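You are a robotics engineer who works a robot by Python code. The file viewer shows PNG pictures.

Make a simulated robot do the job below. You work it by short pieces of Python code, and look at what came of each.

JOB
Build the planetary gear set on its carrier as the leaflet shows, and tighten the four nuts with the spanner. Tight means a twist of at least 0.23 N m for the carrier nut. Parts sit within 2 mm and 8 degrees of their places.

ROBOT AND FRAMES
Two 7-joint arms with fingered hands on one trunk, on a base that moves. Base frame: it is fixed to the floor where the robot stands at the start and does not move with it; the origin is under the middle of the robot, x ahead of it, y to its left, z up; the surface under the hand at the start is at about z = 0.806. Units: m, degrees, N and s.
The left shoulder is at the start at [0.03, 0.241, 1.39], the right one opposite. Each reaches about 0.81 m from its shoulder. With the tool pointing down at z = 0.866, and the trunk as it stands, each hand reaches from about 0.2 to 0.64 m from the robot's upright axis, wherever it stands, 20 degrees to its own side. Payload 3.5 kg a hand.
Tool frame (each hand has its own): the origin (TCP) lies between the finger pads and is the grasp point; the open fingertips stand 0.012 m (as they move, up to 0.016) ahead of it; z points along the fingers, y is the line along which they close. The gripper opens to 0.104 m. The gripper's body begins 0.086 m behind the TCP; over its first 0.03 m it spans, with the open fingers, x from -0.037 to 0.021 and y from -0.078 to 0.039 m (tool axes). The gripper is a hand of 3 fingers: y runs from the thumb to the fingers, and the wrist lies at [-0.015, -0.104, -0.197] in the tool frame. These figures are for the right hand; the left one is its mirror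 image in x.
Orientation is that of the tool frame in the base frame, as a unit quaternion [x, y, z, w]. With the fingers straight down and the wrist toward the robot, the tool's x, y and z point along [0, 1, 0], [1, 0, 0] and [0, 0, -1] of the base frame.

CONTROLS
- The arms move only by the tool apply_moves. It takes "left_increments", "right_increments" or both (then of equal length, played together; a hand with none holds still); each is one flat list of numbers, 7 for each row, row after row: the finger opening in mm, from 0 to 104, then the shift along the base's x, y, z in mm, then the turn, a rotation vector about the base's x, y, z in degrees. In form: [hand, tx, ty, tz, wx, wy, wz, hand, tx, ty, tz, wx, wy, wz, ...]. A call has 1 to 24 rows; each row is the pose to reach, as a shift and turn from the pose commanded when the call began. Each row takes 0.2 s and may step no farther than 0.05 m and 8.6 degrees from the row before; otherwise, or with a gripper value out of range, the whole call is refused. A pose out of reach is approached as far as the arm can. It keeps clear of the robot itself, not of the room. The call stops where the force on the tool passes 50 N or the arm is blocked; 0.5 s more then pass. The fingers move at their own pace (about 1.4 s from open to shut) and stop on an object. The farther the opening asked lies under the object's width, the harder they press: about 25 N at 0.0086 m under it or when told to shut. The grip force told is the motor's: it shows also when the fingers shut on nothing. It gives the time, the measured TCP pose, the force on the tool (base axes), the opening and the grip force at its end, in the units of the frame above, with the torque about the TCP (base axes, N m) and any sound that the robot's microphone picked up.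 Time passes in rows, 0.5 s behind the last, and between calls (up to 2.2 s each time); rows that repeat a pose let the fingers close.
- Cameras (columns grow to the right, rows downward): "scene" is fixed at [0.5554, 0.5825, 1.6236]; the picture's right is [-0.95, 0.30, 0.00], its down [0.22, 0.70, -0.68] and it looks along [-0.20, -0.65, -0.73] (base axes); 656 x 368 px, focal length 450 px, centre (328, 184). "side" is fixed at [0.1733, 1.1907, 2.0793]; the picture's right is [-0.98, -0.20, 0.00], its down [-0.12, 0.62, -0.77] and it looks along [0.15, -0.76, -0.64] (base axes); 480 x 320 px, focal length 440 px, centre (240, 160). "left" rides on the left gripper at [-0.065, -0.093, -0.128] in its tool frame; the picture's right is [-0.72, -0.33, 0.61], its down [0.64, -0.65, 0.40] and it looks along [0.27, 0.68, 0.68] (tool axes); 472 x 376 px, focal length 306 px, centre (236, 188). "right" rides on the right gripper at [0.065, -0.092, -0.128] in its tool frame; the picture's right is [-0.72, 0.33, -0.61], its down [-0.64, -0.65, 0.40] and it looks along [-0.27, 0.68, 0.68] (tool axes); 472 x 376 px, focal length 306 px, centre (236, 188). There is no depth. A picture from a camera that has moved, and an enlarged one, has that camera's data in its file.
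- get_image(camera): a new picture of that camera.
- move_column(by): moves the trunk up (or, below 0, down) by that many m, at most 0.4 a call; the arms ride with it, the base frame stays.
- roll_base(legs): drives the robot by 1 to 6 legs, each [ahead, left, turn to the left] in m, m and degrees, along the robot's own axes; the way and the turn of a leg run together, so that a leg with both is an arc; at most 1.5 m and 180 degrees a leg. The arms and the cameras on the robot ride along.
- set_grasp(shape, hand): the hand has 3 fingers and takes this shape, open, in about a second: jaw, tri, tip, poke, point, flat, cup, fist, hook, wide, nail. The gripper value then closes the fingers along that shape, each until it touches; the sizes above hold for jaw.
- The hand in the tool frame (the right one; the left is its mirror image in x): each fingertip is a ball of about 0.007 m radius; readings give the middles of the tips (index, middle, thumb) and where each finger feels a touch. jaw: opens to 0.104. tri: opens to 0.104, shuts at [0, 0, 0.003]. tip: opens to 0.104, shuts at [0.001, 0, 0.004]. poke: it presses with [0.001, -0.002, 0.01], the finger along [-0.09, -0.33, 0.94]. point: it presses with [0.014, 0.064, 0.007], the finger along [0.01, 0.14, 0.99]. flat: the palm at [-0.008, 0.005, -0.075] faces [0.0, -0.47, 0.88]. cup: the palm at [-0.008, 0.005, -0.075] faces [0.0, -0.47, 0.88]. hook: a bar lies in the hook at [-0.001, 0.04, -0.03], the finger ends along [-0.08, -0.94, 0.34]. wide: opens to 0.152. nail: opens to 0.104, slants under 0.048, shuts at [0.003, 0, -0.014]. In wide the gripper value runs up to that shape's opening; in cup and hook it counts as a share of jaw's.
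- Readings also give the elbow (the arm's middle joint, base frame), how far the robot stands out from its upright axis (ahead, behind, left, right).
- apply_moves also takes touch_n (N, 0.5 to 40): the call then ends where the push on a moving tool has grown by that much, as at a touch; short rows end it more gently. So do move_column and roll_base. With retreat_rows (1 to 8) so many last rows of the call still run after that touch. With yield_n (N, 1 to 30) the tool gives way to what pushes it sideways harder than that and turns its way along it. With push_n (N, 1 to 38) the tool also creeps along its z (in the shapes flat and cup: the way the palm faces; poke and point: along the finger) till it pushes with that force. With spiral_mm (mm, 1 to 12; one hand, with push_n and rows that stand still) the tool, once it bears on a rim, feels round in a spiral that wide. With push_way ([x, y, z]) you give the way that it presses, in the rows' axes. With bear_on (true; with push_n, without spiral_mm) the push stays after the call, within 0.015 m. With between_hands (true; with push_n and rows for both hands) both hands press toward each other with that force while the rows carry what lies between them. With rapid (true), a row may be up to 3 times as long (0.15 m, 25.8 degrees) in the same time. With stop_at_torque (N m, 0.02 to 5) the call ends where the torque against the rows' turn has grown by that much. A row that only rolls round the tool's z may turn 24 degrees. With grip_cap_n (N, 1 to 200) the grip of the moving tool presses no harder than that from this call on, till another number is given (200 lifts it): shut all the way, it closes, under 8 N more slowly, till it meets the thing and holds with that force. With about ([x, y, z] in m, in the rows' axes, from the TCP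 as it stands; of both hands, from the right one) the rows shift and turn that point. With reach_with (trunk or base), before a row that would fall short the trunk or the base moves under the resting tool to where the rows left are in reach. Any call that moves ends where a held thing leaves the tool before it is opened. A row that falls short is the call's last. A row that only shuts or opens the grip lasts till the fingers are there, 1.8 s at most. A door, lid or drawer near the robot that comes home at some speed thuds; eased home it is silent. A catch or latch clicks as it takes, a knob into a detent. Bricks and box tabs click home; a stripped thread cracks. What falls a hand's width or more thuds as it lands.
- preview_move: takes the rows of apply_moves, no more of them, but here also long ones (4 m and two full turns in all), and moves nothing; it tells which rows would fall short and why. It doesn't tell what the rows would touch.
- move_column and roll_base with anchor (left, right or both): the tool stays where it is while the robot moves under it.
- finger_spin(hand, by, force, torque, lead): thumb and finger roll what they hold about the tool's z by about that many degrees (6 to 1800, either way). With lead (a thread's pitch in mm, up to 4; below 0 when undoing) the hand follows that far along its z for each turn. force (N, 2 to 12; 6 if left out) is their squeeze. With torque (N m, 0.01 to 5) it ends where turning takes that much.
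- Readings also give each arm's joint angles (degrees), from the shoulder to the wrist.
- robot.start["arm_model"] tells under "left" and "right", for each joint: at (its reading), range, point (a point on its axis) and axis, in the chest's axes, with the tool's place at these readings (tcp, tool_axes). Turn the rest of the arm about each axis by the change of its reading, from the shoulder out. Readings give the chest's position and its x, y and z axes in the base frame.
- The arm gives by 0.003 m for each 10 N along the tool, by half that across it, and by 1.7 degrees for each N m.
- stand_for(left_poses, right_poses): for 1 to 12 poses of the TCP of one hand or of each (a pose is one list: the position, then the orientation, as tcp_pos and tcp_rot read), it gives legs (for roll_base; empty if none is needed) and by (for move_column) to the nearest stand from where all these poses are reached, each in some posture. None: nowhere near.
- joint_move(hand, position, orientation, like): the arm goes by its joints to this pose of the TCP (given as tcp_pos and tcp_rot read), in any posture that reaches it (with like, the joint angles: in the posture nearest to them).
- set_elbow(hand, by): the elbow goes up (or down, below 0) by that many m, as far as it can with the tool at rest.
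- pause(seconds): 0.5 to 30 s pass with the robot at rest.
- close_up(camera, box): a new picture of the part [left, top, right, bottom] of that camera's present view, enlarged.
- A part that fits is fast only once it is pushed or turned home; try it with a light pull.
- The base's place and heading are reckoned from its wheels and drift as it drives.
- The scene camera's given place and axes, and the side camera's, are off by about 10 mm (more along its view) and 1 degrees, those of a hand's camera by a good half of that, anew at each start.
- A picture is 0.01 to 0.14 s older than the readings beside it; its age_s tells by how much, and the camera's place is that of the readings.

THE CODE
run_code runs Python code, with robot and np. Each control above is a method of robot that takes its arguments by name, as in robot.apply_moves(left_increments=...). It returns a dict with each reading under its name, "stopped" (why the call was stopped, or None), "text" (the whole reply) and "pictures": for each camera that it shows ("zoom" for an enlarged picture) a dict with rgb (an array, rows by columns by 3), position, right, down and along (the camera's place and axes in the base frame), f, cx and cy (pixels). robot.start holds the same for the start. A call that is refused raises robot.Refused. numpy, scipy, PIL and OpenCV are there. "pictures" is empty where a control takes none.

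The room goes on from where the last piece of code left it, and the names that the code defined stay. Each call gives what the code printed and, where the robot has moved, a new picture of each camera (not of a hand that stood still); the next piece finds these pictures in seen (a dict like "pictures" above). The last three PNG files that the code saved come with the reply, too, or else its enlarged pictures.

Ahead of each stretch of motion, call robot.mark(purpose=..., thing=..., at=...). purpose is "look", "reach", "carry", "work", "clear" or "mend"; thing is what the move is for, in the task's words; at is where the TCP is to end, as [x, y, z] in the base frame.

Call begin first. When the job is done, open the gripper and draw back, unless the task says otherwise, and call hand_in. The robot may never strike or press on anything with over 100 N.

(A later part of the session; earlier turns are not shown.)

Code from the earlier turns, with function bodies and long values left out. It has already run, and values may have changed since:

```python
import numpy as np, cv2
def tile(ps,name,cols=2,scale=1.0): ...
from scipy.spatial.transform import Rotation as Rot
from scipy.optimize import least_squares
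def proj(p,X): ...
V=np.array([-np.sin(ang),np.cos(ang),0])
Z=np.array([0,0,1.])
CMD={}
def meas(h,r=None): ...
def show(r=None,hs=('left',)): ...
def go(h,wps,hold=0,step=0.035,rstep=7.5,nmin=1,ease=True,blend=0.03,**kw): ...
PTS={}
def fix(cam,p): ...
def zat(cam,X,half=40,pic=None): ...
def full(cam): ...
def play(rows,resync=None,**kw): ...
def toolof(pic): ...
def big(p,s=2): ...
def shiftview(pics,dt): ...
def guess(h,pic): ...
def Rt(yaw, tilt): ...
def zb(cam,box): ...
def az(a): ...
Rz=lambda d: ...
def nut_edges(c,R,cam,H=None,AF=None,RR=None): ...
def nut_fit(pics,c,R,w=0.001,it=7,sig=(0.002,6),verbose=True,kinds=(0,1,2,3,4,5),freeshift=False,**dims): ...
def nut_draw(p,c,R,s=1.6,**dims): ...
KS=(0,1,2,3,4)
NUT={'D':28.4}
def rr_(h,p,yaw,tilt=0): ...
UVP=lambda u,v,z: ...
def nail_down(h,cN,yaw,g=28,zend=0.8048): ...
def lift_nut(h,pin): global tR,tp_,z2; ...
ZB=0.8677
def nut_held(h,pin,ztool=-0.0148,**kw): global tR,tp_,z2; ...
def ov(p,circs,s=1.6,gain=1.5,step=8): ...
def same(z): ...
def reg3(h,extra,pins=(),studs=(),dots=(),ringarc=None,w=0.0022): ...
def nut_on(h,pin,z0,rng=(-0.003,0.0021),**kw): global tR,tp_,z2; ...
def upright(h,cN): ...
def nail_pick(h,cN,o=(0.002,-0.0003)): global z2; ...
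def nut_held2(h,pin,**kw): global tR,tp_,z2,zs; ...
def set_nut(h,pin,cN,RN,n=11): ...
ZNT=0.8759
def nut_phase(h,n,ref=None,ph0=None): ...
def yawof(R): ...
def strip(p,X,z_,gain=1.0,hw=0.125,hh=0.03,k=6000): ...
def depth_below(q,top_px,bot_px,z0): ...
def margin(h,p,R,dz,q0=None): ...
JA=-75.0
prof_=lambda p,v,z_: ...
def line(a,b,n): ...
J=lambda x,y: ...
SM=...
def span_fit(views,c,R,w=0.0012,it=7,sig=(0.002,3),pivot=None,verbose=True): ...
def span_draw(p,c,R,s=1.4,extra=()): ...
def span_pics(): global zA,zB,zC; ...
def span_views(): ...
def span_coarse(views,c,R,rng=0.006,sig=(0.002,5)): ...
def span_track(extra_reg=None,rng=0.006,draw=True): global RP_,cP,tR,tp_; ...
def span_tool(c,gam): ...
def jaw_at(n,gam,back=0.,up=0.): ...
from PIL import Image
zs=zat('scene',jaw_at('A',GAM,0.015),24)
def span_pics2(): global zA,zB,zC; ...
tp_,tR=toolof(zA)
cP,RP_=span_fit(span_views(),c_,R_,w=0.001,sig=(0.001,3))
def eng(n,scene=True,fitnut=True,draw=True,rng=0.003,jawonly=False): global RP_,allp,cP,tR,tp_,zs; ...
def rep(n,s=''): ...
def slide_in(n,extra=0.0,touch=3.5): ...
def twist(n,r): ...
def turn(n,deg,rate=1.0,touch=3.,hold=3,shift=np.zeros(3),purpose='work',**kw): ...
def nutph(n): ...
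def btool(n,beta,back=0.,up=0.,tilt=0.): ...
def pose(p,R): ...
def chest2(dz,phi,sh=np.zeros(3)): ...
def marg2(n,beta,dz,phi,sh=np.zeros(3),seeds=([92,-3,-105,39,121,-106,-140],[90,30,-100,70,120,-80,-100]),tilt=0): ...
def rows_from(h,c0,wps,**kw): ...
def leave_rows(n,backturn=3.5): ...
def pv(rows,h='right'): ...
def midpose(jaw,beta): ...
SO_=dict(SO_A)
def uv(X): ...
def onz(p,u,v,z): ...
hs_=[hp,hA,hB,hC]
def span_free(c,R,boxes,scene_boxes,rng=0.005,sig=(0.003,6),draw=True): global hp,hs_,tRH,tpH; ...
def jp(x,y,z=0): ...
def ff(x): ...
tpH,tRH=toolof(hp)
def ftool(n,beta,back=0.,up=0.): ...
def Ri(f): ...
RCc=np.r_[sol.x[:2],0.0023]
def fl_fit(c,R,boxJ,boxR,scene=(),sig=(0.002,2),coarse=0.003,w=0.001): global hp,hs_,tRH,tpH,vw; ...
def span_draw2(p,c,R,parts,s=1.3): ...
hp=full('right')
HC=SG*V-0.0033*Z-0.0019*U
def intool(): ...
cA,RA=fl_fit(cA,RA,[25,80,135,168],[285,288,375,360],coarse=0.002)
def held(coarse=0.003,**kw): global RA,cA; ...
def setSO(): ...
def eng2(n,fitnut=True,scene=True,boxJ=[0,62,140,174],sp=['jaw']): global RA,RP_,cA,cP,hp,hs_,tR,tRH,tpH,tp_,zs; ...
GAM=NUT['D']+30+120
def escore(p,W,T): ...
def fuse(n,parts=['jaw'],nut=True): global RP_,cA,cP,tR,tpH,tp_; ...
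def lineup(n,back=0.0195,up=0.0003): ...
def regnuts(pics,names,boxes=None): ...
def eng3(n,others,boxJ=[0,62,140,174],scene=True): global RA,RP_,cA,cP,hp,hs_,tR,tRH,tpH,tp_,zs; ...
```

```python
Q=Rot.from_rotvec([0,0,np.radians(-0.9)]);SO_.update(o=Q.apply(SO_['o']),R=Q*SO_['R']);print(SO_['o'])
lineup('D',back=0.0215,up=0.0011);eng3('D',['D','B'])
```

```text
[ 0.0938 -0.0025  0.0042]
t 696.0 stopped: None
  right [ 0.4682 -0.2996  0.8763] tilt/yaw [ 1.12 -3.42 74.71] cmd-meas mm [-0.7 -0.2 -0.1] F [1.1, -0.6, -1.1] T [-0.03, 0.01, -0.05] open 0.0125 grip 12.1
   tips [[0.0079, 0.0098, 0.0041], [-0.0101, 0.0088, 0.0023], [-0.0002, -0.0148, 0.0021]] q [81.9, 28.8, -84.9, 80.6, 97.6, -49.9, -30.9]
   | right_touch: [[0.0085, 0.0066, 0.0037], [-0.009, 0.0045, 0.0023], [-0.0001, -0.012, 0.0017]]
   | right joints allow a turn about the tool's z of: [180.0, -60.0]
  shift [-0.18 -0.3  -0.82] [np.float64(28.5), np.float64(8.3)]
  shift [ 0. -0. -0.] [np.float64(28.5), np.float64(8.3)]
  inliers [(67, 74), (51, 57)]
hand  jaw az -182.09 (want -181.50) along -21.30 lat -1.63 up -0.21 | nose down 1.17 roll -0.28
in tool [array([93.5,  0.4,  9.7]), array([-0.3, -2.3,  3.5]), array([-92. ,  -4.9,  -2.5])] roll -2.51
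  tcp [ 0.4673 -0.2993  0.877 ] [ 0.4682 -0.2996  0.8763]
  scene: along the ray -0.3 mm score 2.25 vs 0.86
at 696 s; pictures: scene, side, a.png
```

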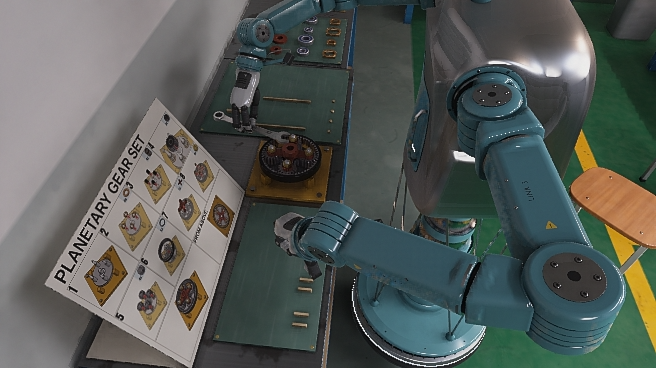

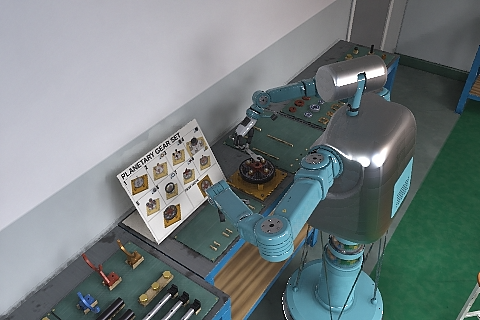

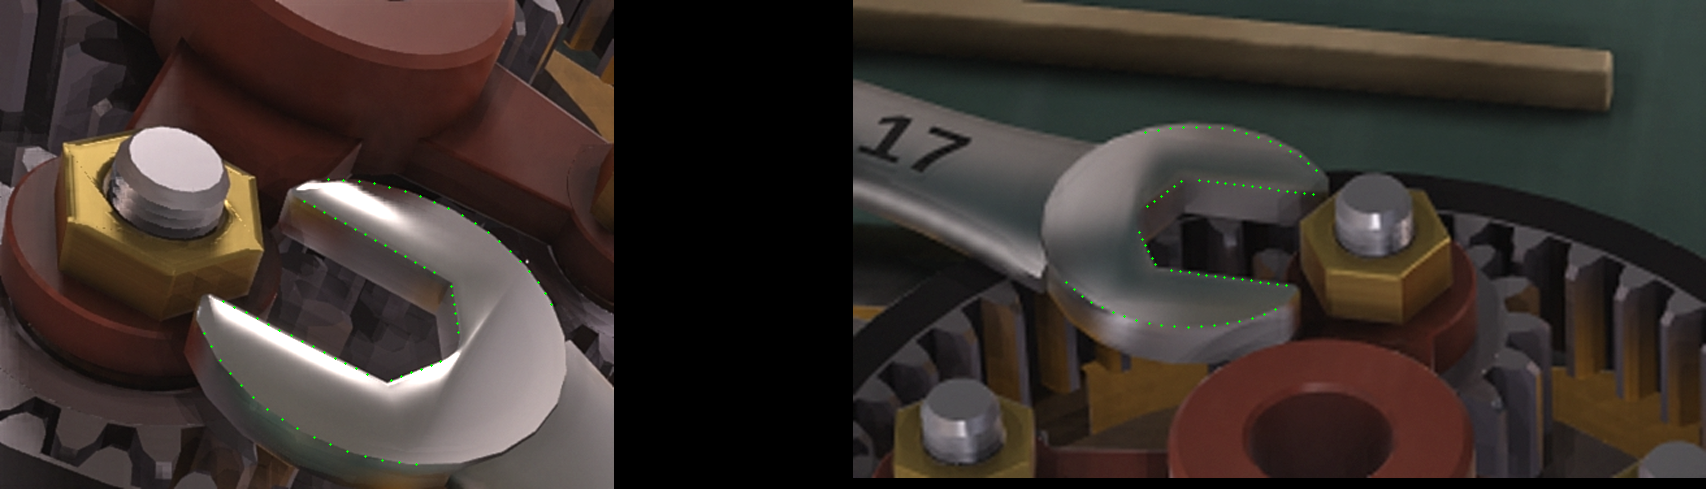

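```python
CMD['right'].update(p=tp_.copy(),R=tR)
r=go('right',[(tp_-0.003*az(GAM),tR,0)],nmin=2,hold=2);show(r,('right',));eng3('D',['D','B'])
```

```text
t 696.9 stopped: None
  right [ 0.4698 -0.3011  0.8764] tilt/yaw [ 1.13 -3.3  74.71] cmd-meas mm [0.2 0.5 0.6] F [-0.5, 0.7, -1.5] T [-0.01, -0.03, -0.04] open 0.0126 grip 12.0
   tips [[0.0079, 0.0098, 0.0041], [-0.0101, 0.0088, 0.0023], [-0.0002, -0.0148, 0.0021]] q [81.8, 28.4, -84.7, 79.6, 98.0, -50.3, -31.7]
   | left_mean force: [-0.53, -0.28, -0.22]
   | right_mean force: [0.23, 0.01, -1.25]
   | right_touch: [[0.0081, 0.0061, 0.0037], [-0.0098, 0.0058, 0.0029], [0.0005, -0.012, 0.0022]]
   | right joints allow a turn about the tool's z of: [180.0, -50.0]
  shift [-0.42 -0.26 -0.88] [np.float64(28.6), np.float64(8.4)]
  shift [ 0.  0. -0.] [np.float64(28.6), np.float64(8.4)]
  inliers [(9, 19), (17, 28)]
hand  jaw az -182.16 (want -181.50) along -25.85 lat -4.11 up -4.16 | nose down 2.10 roll 1.30
in tool [array([91.8,  3.5, 13.2]), array([-1.9,  0.5,  6.3]), array([-93.6,  -2.5,  -0.5])] roll -0.84
  tcp [ 0.4694 -0.3005  0.8766] [ 0.4698 -0.3011  0.8764]
  scene: along the ray -2.0 mm score 1.34 vs 0.91
at 697 s; pictures: scene, side, a.png
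```

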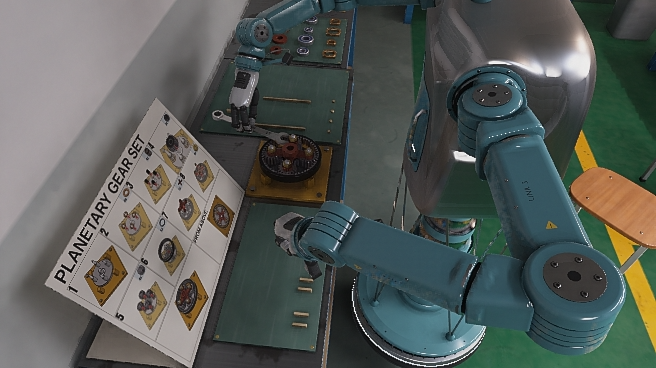

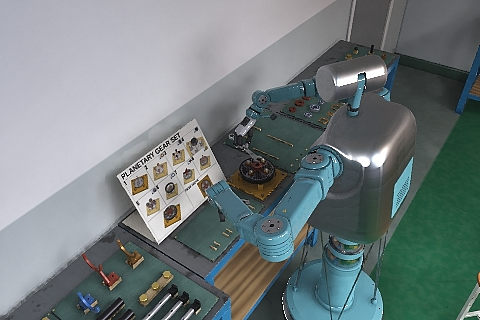

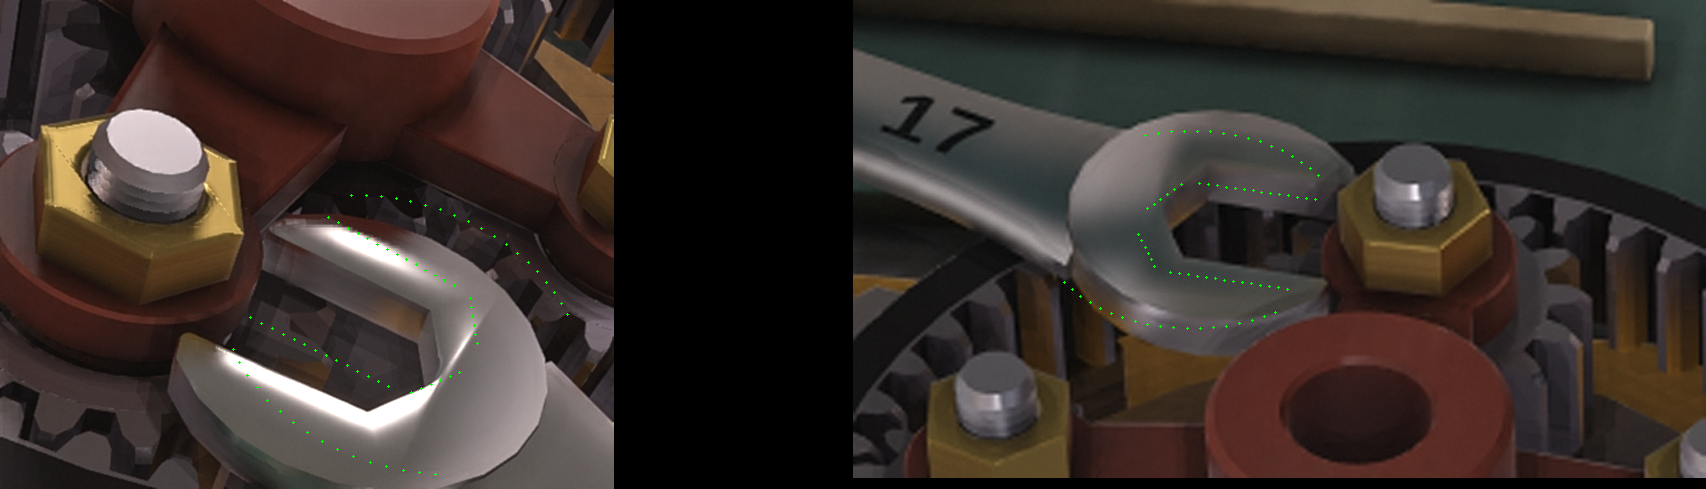

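```python
vw=[(hs_[1],['jawF','headF']),(hs_[2],['ringF'])]
best=None
for dp in np.arange(0,7,0.5):
    pv_=tpH+tRH.apply([0,-0.0023,0.0035]);Rk=tRH*Rot.from_euler('y',-3.8-dp,degrees=True)*Rot.from_euler('x',0,degrees=True)
    # start from a level spanner in the tool frame
    Rl=tRH*Rot.from_euler('y',-(3.8+dp),degrees=True)*(Rt(yawof(RP_)+180+0.8,2.3).inv()*Rz(yawof(RP_)))
    c=pv_-Rl.apply(HC)
    s=sum(escore(z,c+Rl.apply(np.array([a for k in pp for a,b in SM[k]])),Rl.apply(np.array([b for k in pp for a,b in SM[k]]))) for z,pp in vw)
    c_,R_=span_coarse(vw,c,Rl,rng=0.002,sig=(0.001,1));c_,R_=span_fit(vw,c_,R_,w=0.001,sig=(0.002,2),verbose=False)
    s=sum(escore(z,c_+R_.apply(np.array([a for k in pp for a,b in SM[k]])),R_.apply(np.array([b for k in pp for a,b in SM[k]]))) for z,pp in vw)
    if best is None or s>best[0]: best=(s,c_,R_,dp)
_,cP,RP_,dp=best;cA,RA=cP,RP_;print(best[0],dp);rep('D');intool()
tile([span_draw2(z,cP,RP_,pp,1.3) for z,pp in vw]+[span_draw2(zs,cP,RP_,['jawF','headF'],1.3)],'a.png',cols=2)
print([uv(cP+RP_.apply(s*V-0.0054*Z)) for s in(0.02,0.03,0.04,0.05,0.06)],uv(cP+RP_.apply(jp(13,8.7,-6.7))))
```

```text
6.765026602081375 3.0
 jaw az -181.15 (want -181.50) along -23.20 lat 0.33 up -5.54 | nose down 4.20 roll -0.39
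in tool [array([93.3, -1.2, 14.5]), array([-0.1, -2.3,  3.6]), array([-91.5,  -3.4,  -7.1])] roll -1.98
[array([ 0.4719, -0.0289,  0.8654]), array([ 0.4815, -0.0317,  0.8661]), array([ 0.491 , -0.0344,  0.8669]), array([ 0.5006, -0.0372,  0.8676]), array([ 0.5102, -0.04  ,  0.8683])] [ 0.4397 -0.0318  0.8618]
at 697 s; pictures: a.png
```

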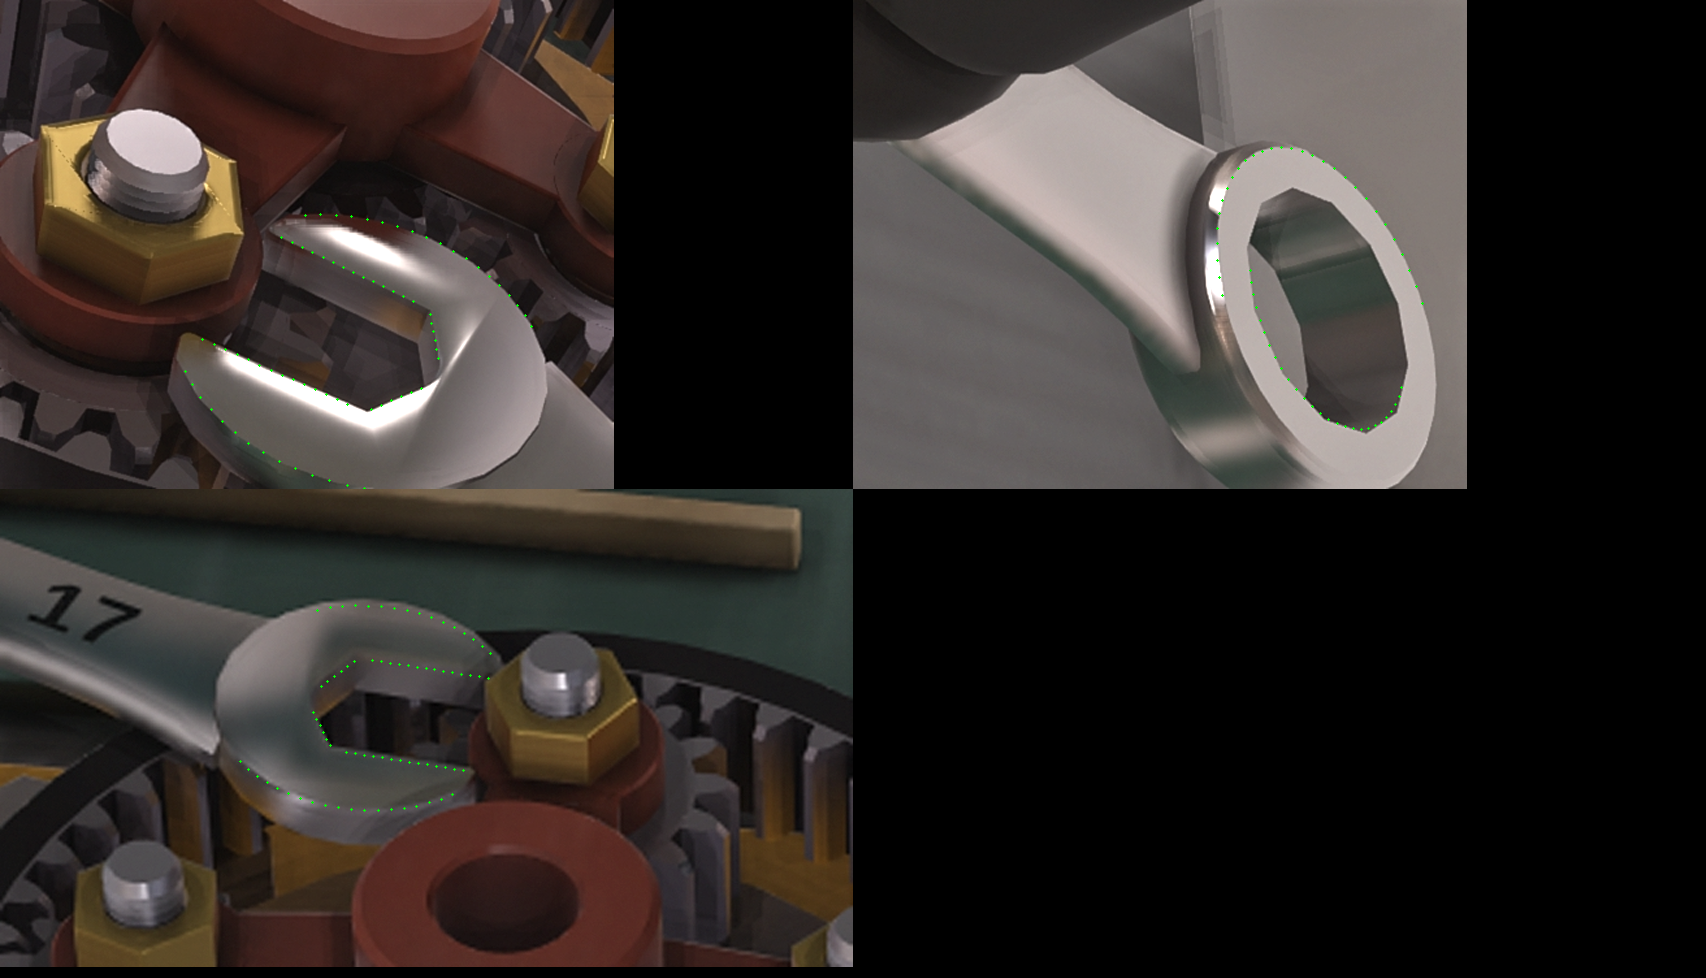

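```python
SO_.update(o=tR.inv().apply(cP-tp_),R=tR.inv()*RP_)
CMD['right'].update(p=tp_.copy(),R=tR)
p,R=span_tool(jaw_at('D',GAM,0.0238,0.002),GAM)
r=go('right',[(p,R,0)],nmin=5,hold=2);show(r,('right',));eng3('D',['D','B'])
```

```text
t 698.5 stopped: None
  right [ 0.4704 -0.301   0.8775] tilt/yaw [ 5.09 -4.49 74.  ] cmd-meas mm [-0.5 -0.1 -0.3] F [-0.2, -0.6, -0.7] T [0.0, -0.06, 0.02] open 0.0129 grip 12.0
   tips [[0.0085, 0.0093, 0.0038], [-0.0095, 0.0095, 0.0034], [-0.0014, -0.0149, 0.0028]] q [81.5, 26.6, -83.3, 74.9, 102.0, -53.9, -33.9]
   | left_mean force: [0.21, 0.3, -0.09]
   | right_mean force: [0.03, -0.33, -1.69]
   | right_touch: [[0.0079, 0.0055, 0.0041], [-0.0092, 0.0055, 0.0024], [-0.0006, -0.0123, 0.0016]]
   | right joints allow a turn about the tool's z of: [170.0, -40.0]
  shift [ 0.26 -0.89 -0.85] [np.float64(28.0), np.float64(8.4)]
  shift [-0.  0.  0.] [np.float64(28.0), np.float64(8.4)]
  inliers [(64, 70), (49, 57)]
hand  jaw az -180.93 (want -181.50) along -23.91 lat 1.15 up 3.16 | nose down -0.50 roll 0.09
in tool [array([93.4, -2.2, 13.4]), array([-0.1, -2.4,  3.6]), array([-91.6,  -2.6,  -6.1])] roll -2.07
  tcp [ 0.4702 -0.3012  0.8776] [ 0.4704 -0.301   0.8775]
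  scene: along the ray 0.0 mm score 2.19 vs 1.03
at 699 s; pictures: scene, right, side, a.png
```

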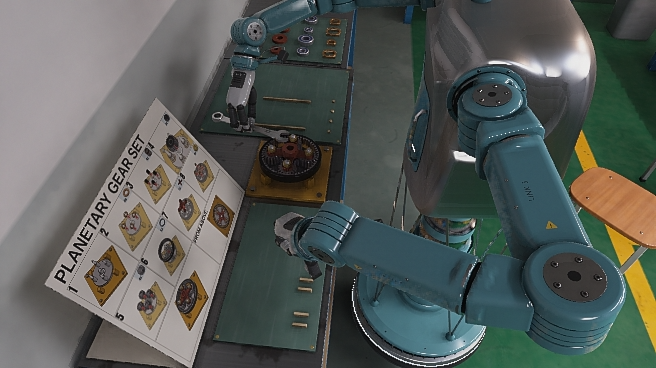

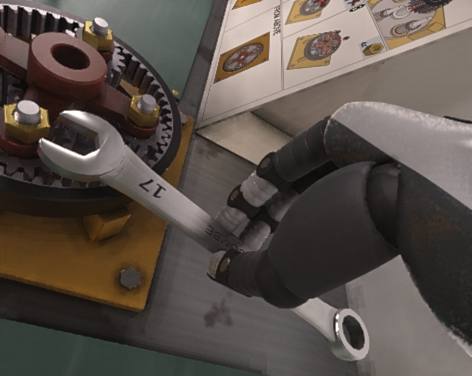

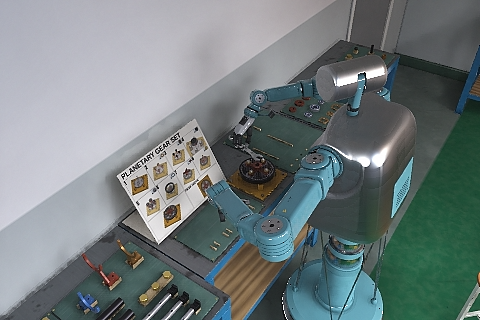

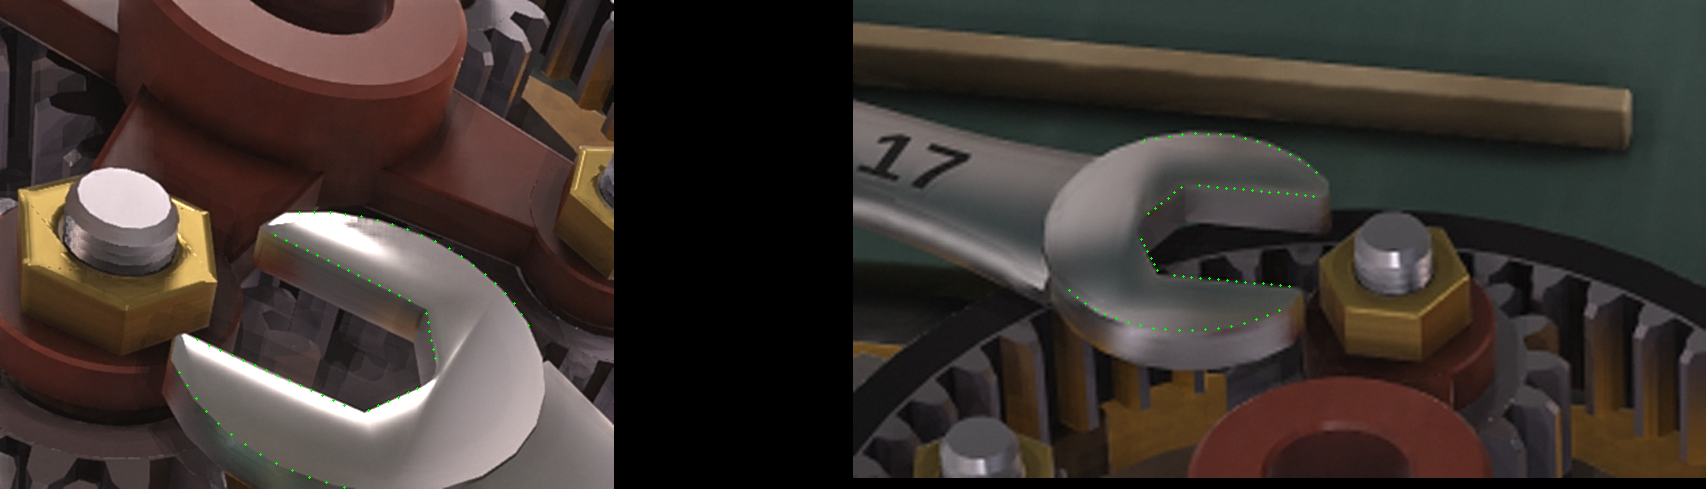

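```python
lineup('D',back=0.0198,up=0.0014);eng3('D',['D','B'])
```

```text
t 699.4 stopped: None
  right [ 0.4673 -0.2986  0.8768] tilt/yaw [ 5.12 -4.36 73.49] cmd-meas mm [-1.  -0.7 -0.2] F [1.1, 0.4, -1.9] T [-0.04, -0.02, -0.07] open 0.0074 grip 12.1
   tips [[0.0084, 0.008, 0.0034], [-0.0082, 0.0088, 0.0041], [0.0, -0.0109, 0.0018]] q [81.4, 27.3, -83.7, 76.7, 100.9, -53.0, -32.0]
   | right_touch: [[0.0119, 0.0065, 0.0104], [-0.0064, 0.0075, 0.0113], [0.0003, -0.0082, 0.0023]]
   | right joints allow a turn about the tool's z of: [170.0, -50.0]
  shift [-0.   -0.7  -0.61] [np.float64(28.5), np.float64(8.4)]
  shift [-0. -0.  0.] [np.float64(28.5), np.float64(8.4)]
  inliers [(15, 28), (14, 20)]
hand  jaw az -181.18 (want -181.50) along -21.42 lat -1.27 up 1.58 | nose down -1.28 roll -0.48
in tool [array([92.6, -0.9, 13.8]), array([-1. , -0.6,  5.1]), array([-92.6,  -0.3,  -3.5])] roll -2.86
  tcp [ 0.4668 -0.2993  0.8765] [ 0.4673 -0.2986  0.8768]
  scene: along the ray 1.6 mm score 1.48 vs 1.22
at 699 s; pictures: scene, right, side, a.png
```

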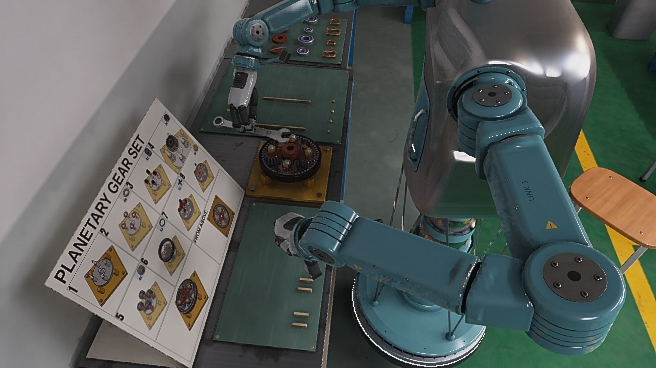

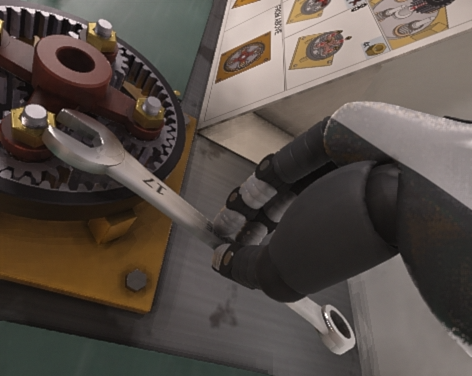

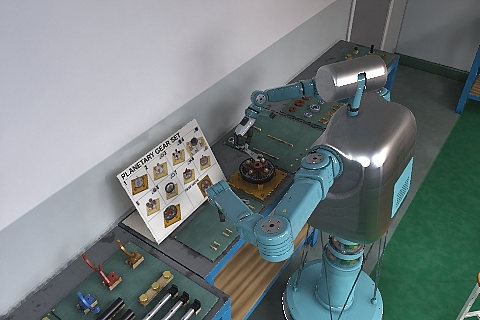

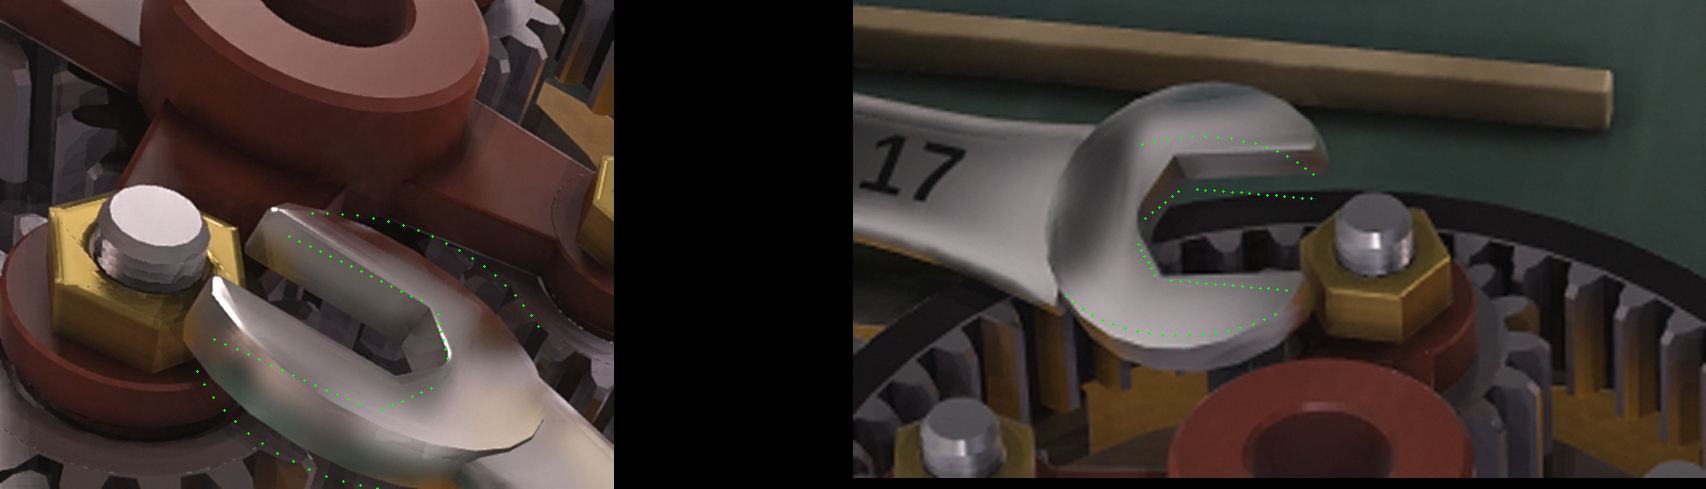

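```python
vw=[(hs_[1],['jawF','headF']),(hs_[2],['ringF'])]
def vscore(vw,c,R): return sum(escore(z,c+R.apply(np.array([a for k in pp for a,b in SM[k]])),R.apply(np.array([b for k in pp for a,b in SM[k]]))) for z,pp in vw)
obs=[(hs_[1],jp(-5,-8.85),(428/1.3,304/1.3)),(hs_[1],jp(13.3,-8.85),(268/1.3,212/1.3)),(hs_[1],jp(-5,8.85),(390/1.3,376/1.3)),(hs_[1],jp(13.3,8.85),(216/1.3,278/1.3)),(hp,RCc,(338,323)),(zs,jp(-5,8.85),((1176-853)/1.3,156/1.3)),(zs,jp(13.3,8.85),((1322-853)/1.3,150/1.3)),(zs,jp(-5,-8.85),((1156-853)/1.3,276/1.3))]
jc=cP;Rg=Rot.from_rotvec(az(343.5)*np.radians(-28))*Rz(343.5-90)
sol=least_squares(ff,np.zeros(6),x_scale=[1e-3]*3+[1e-2]*3,loss='soft_l1',f_scale=3);print(sol.fun.round(1));c_,R_=jc+sol.x[:3],Rot.from_rotvec(sol.x[3:])*Rg
cP,RP_=span_fit(vw+[(zs,['jawF','headF'])],c_,R_,w=0.0008,sig=(0.002,2));cA,RA=cP,RP_;rep('D');intool()
tile([span_draw2(z,cP,RP_,pp,1.3) for z,pp in vw]+[span_draw2(zs,cP,RP_,['jawF','headF'],1.3)],'a.png',cols=2)
for y in(8.85,-8.85):
    for z in(0,-6.7): d=cP+RP_.apply(jp(13.3,y,z))-np.r_[PTS['D'][:2],ZB];print(y,z,(np.array([d@az(GAM),d@az(GAM+90),d[2]])*1e3).round(1))
hd=np.array([jp(-2.2+19.1*np.cos(t),19.1*np.sin(t),z) for t in np.radians(np.arange(45,316,5)) for z in(0,-6.7)]);W=cP+RP_.apply(hd);print('lowest',uv(W[W[:,2].argmin()]))
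zf=zb('right',[190,205,290,285]);zg=zat('scene',tpH,12);tile([np.clip(big(zf,1.5)*1.5,0,255).astype(np.uint8),np.clip(big(zg,1.5)*1.6,0,255).astype(np.uint8)],'b.png',cols=2)
```

```text
[-0.7  0.2  1.6 -1.5  1.1  1.2 -0.4  0.3  1.4  0.3  2.2  0.1 -4.1 -0.1  7.6  0.3]
  inliers [(60, 67), (53, 56), (64, 70)]
 jaw az -177.97 (want -181.50) along -21.21 lat -0.24 up 5.64 | nose down -10.65 roll -19.74
in tool [array([93.5, -2.1, 10.2]), array([-0.4,  0.1,  7.6]), array([-92.3,   2.2,   5. ])] roll -24.78
8.85 0 [-8.7  6.9 18.3]
8.85 -6.7 [-7.6  9.2 12.1]
-8.85 0 [-7.4 -9.7 12.1]
-8.85 -6.7 [-6.3 -7.3  6. ]
lowest [ 0.4584 -0.0078  0.8665]
at 699 s; pictures: a.png, b.png
```

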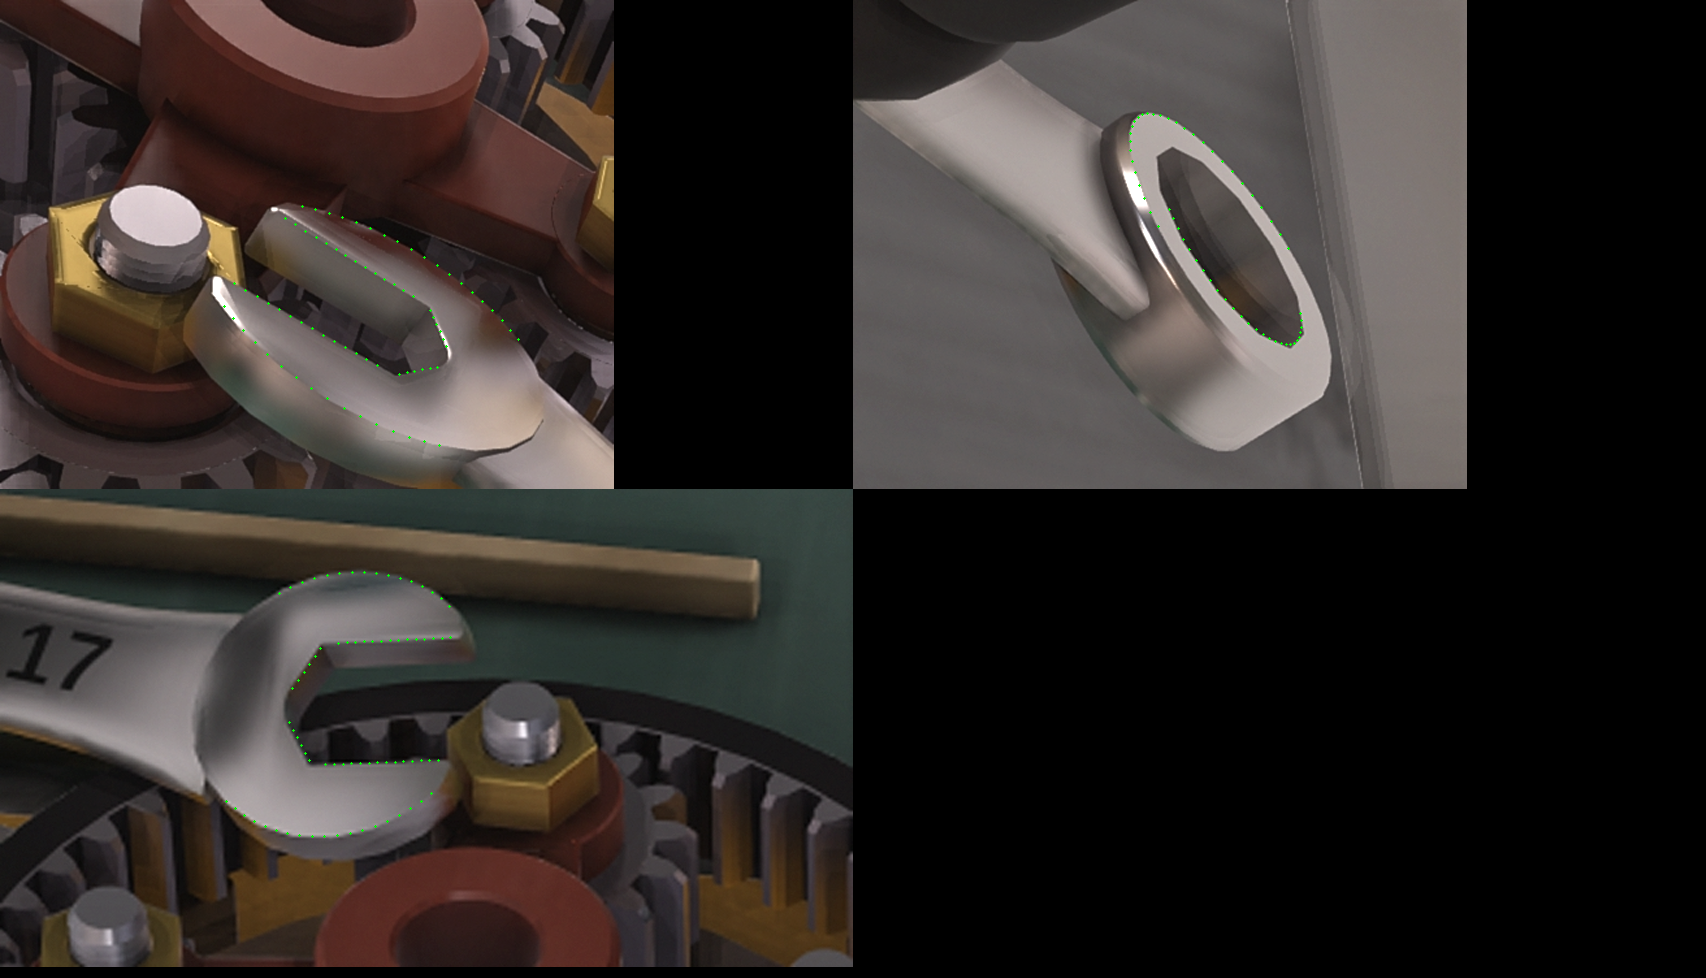

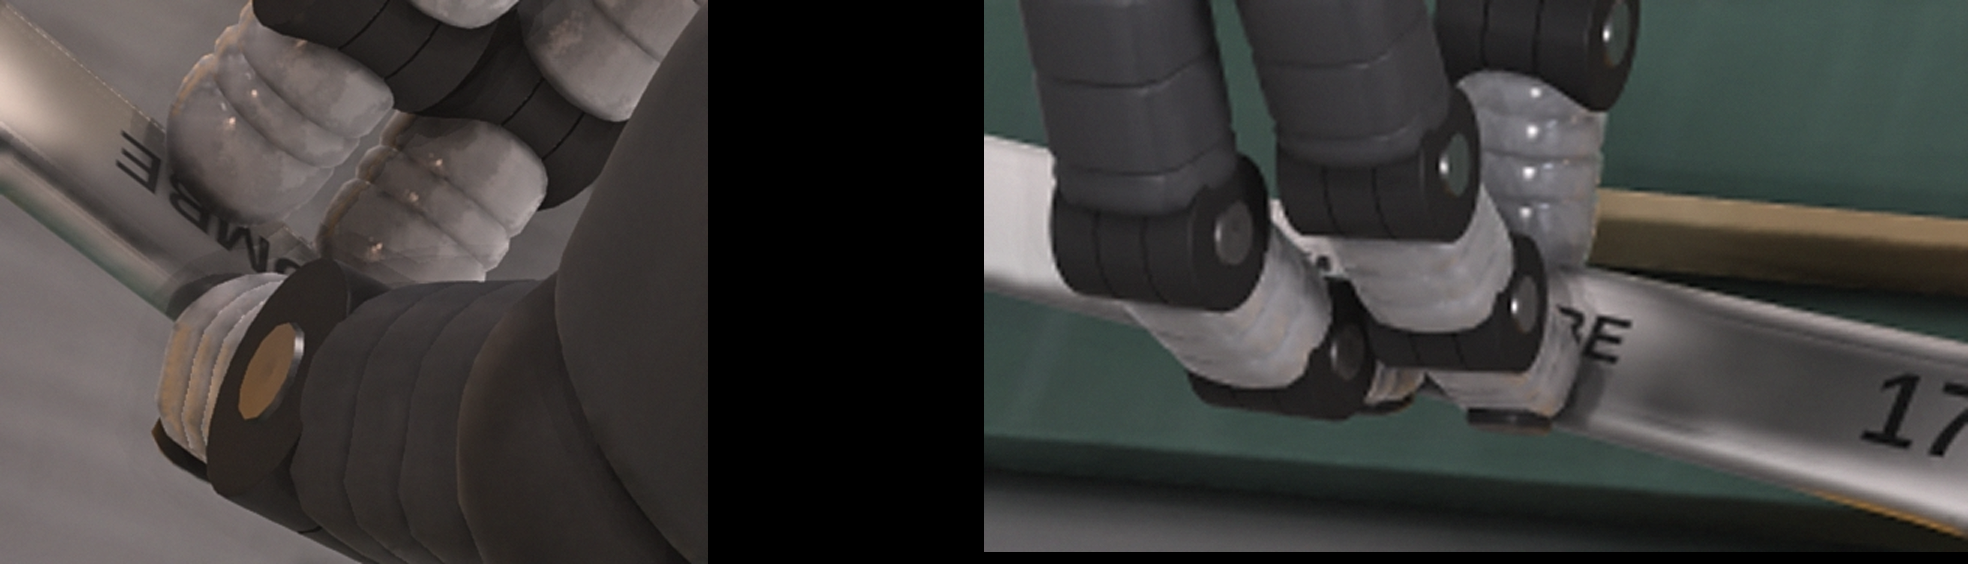

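```python
SO_.update(o=tR.inv().apply(cP-tp_),R=tR.inv()*RP_)
CMD['right'].update(p=tp_.copy(),R=tR)
def sp_path(c0,R0,c1,R1,n,lead=None):
    """rows that take the spanner (jaw place c, body rotation R) from one pose to another"""
    w=np.ones(n);w[0]=0.5;w[-1]=0.35;fs=np.cumsum(w)/w.sum();rv=(R1*R0.inv()).as_rotvec();rows=[]
    for f in fs:
        Rb=Rot.from_rotvec(rv*f)*R0;R=Rb*SO_['R'].inv();c=c0+(c1-c0)*(min(1,f*lead) if lead else f);rows.append((c-R.apply(SO_['o']),R,0))
    return rows
c1=jaw_at('D',GAM,0.0265,0.004);rows=sp_path(cP,RP_,c1,Rz(GAM-JA),8,lead=2.5);rows+=[rows[-1]]*2
print(pv(rows))
for n,b in(('D',343.5),('D',293),('B',323.4),('B',273)):
    p,R=btool(n,b);m=margin('right',p,R,-0.21);print(n,b,None if m is None else (round(m[0]),m[1].round()))
r=play({'right':rows});show(r,('right',));eng3('D',[],boxJ=[0,62,140,174])
```

```text
every row is in reach
right fingertips at the last pose, as now bent (base frame): [[0.468, -0.294, 0.883], [0.481, -0.304, 0.882], [0.462, -0.313, 0.876]]
D 343.5 (52, array([ 46.,  31., -43.,  92.,  88., -53., -45.]))
D 293 (13, array([ 19.,  37., -38., 131.,   5., -58.,  37.]))
B 323.4 (46, array([ 48.,  32., -52.,  98.,  58., -38.,  -7.]))
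B 273 (18, array([ 17.,  13., -42., 126., -24., -76.,  42.]))
t 701.5 stopped: None
  right [ 0.4681 -0.3062  0.8835] tilt/yaw [ -8.87 -23.37  74.38] cmd-meas mm [ 0.3  0.1 -1. ] F [0.1, 0.6, -0.4] T [0.06, 0.06, -0.01] open 0.0052 grip 11.5
   tips [[0.0083, 0.0053, 0.0019], [-0.0083, 0.0066, 0.0035], [-0.0002, -0.0077, 0.0017]] q [65.6, 37.1, -70.2, 85.1, 110.1, -37.7, -52.2]
   | left_mean force: [0.05, -0.23, 0.3]
   | right_mean force: [0.01, -0.45, -0.69]
   | right_touch: [[0.0112, 0.0041, 0.0099], [-0.0082, 0.0058, 0.0109], [-0.0038, -0.0106, 0.0086]]
   | right joints allow a turn about the tool's z of: [10.0, -130.0]
  inliers [(18, 30), (17, 23)]
hand  jaw az -179.71 (want -181.50) along -26.25 lat 3.29 up 3.89 | nose down 0.90 roll 1.36
in tool [array([92.5, -4.3, 10. ]), array([-1.3,  0.6,  8.3]), array([-93.2,   5.3,   6.7])] roll -23.06
  tcp [ 0.4679 -0.3058  0.8838] [ 0.4681 -0.3062  0.8835]
  scene: along the ray -1.7 mm score 1.95 vs 1.25
at 702 s; pictures: scene, right, side, a.png
```

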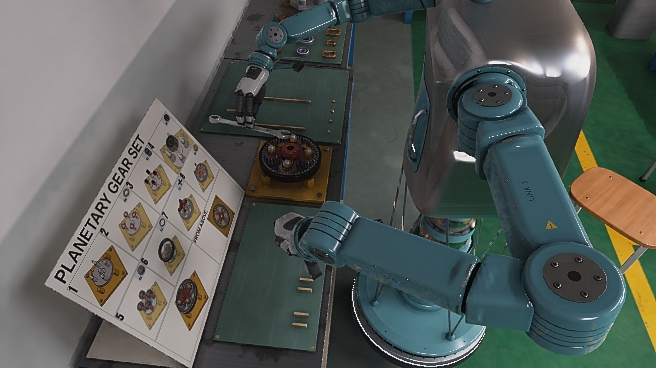

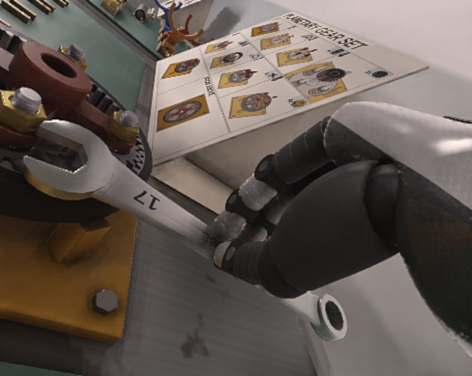

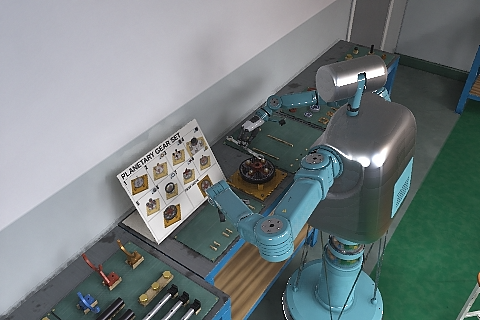

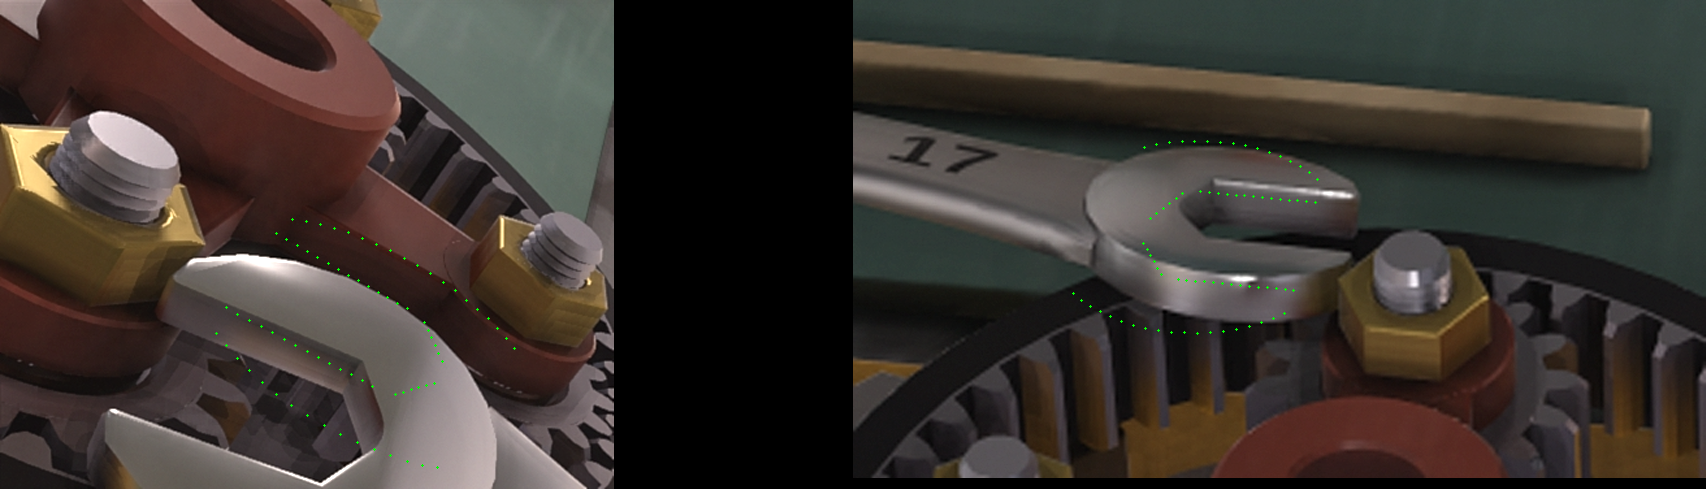

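```python
def refit(rolls=np.arange(-30,11,5.),zs_=(0.008,0.011),pit=(-2,0,2,4),yw=(-5,-2,1),boxJ=[5,95,145,207],scene=True):
    global cP,RP_,cA,RA,zs,hs_,vw
    zJ=zb('right',boxJ);zR=zb('right',[285,278,375,350])
    for e in(zJ,zR):
        for k in('position','right','down','along'): e[k]=hp[k]
    vw=[(zJ,['jawF','headF']),(zR,['ringF'])];R00=Rt(180,0).inv();cands=[]
    for ro in rolls:
        for z in zs_:
            for p_ in pit:
                for y_ in yw:
                    R=tRH*Rot.from_euler('zyx',[y_,-p_,0],degrees=True)*Rot.from_euler('x',-ro,degrees=True)*R00
                    for y0 in(-0.003,-0.0015,0):
                        c=tpH+tRH.apply([-0.0004,y0,z])-R.apply(HC);cands.append((vscore(vw,c,R),len(cands),c,R))
    cands.sort(key=lambda x:-x[0]);best=None
    for s,_,c,R in cands[:10]:
        c,R=span_coarse(vw,c,R,rng=0.003,sig=(0.002,1));c,R=span_fit(vw,c,R,w=0.0012,sig=(0.002,4),verbose=False);s=vscore(vw,c,R)
        if best is None or s>best[0]: best=(s,c,R)
    cP,RP_=cA,RA=best[1:];print('score',best[0]);intool()
    ims=[span_draw2(z,cP,RP_,pp,1.3) for z,pp in vw]
    if scene: zs=zat('scene',cP+0.008*az(yawof(RP_)+JA),22);ims.append(span_draw2(zs,cP,RP_,['jawF','headF'],1.3))
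    tile(ims,'a.png',cols=2)
refit();rep('D')
for y in(8.85,-8.85):
    for z in(0,-6.7): d=cP+RP_.apply(jp(13.3,y,z))-np.r_[PTS['D'][:2],ZB];print(y,z,(np.array([d@az(GAM),d@az(GAM+90),d[2]])*1e3).round(1))
W=cP+RP_.apply(hd);print('lowest',uv(W[W[:,2].argmin()]))
zf=zb('right',[190,205,290,285]);zg=zat('scene',tpH,12);tile([np.clip(big(zf,1.5)*1.5,0,255).astype(np.uint8),np.clip(big(zg,1.5)*1.6,0,255).astype(np.uint8)],'b.png',cols=2)
```

```text
score 4.701676216166138
in tool [array([93.9, -9.5, 15. ]), array([ 0.4, -0.3, 12.8]), array([-91.2,   8.6,  10.6])] roll -16.0
 jaw az -177.20 (want -181.50) along -23.63 lat 6.72 up -3.08 | nose down 4.11 roll 7.77
8.85 0 [-11.5  14.6   2. ]
8.85 -6.7 [-11.9  13.6  -4.6]
-8.85 0 [-10.2  -2.9   4.4]
-8.85 -6.7 [-10.6  -3.9  -2.2]
lowest [ 0.447  -0.0438  0.8624]
at 702 s; pictures: a.png, b.png
```

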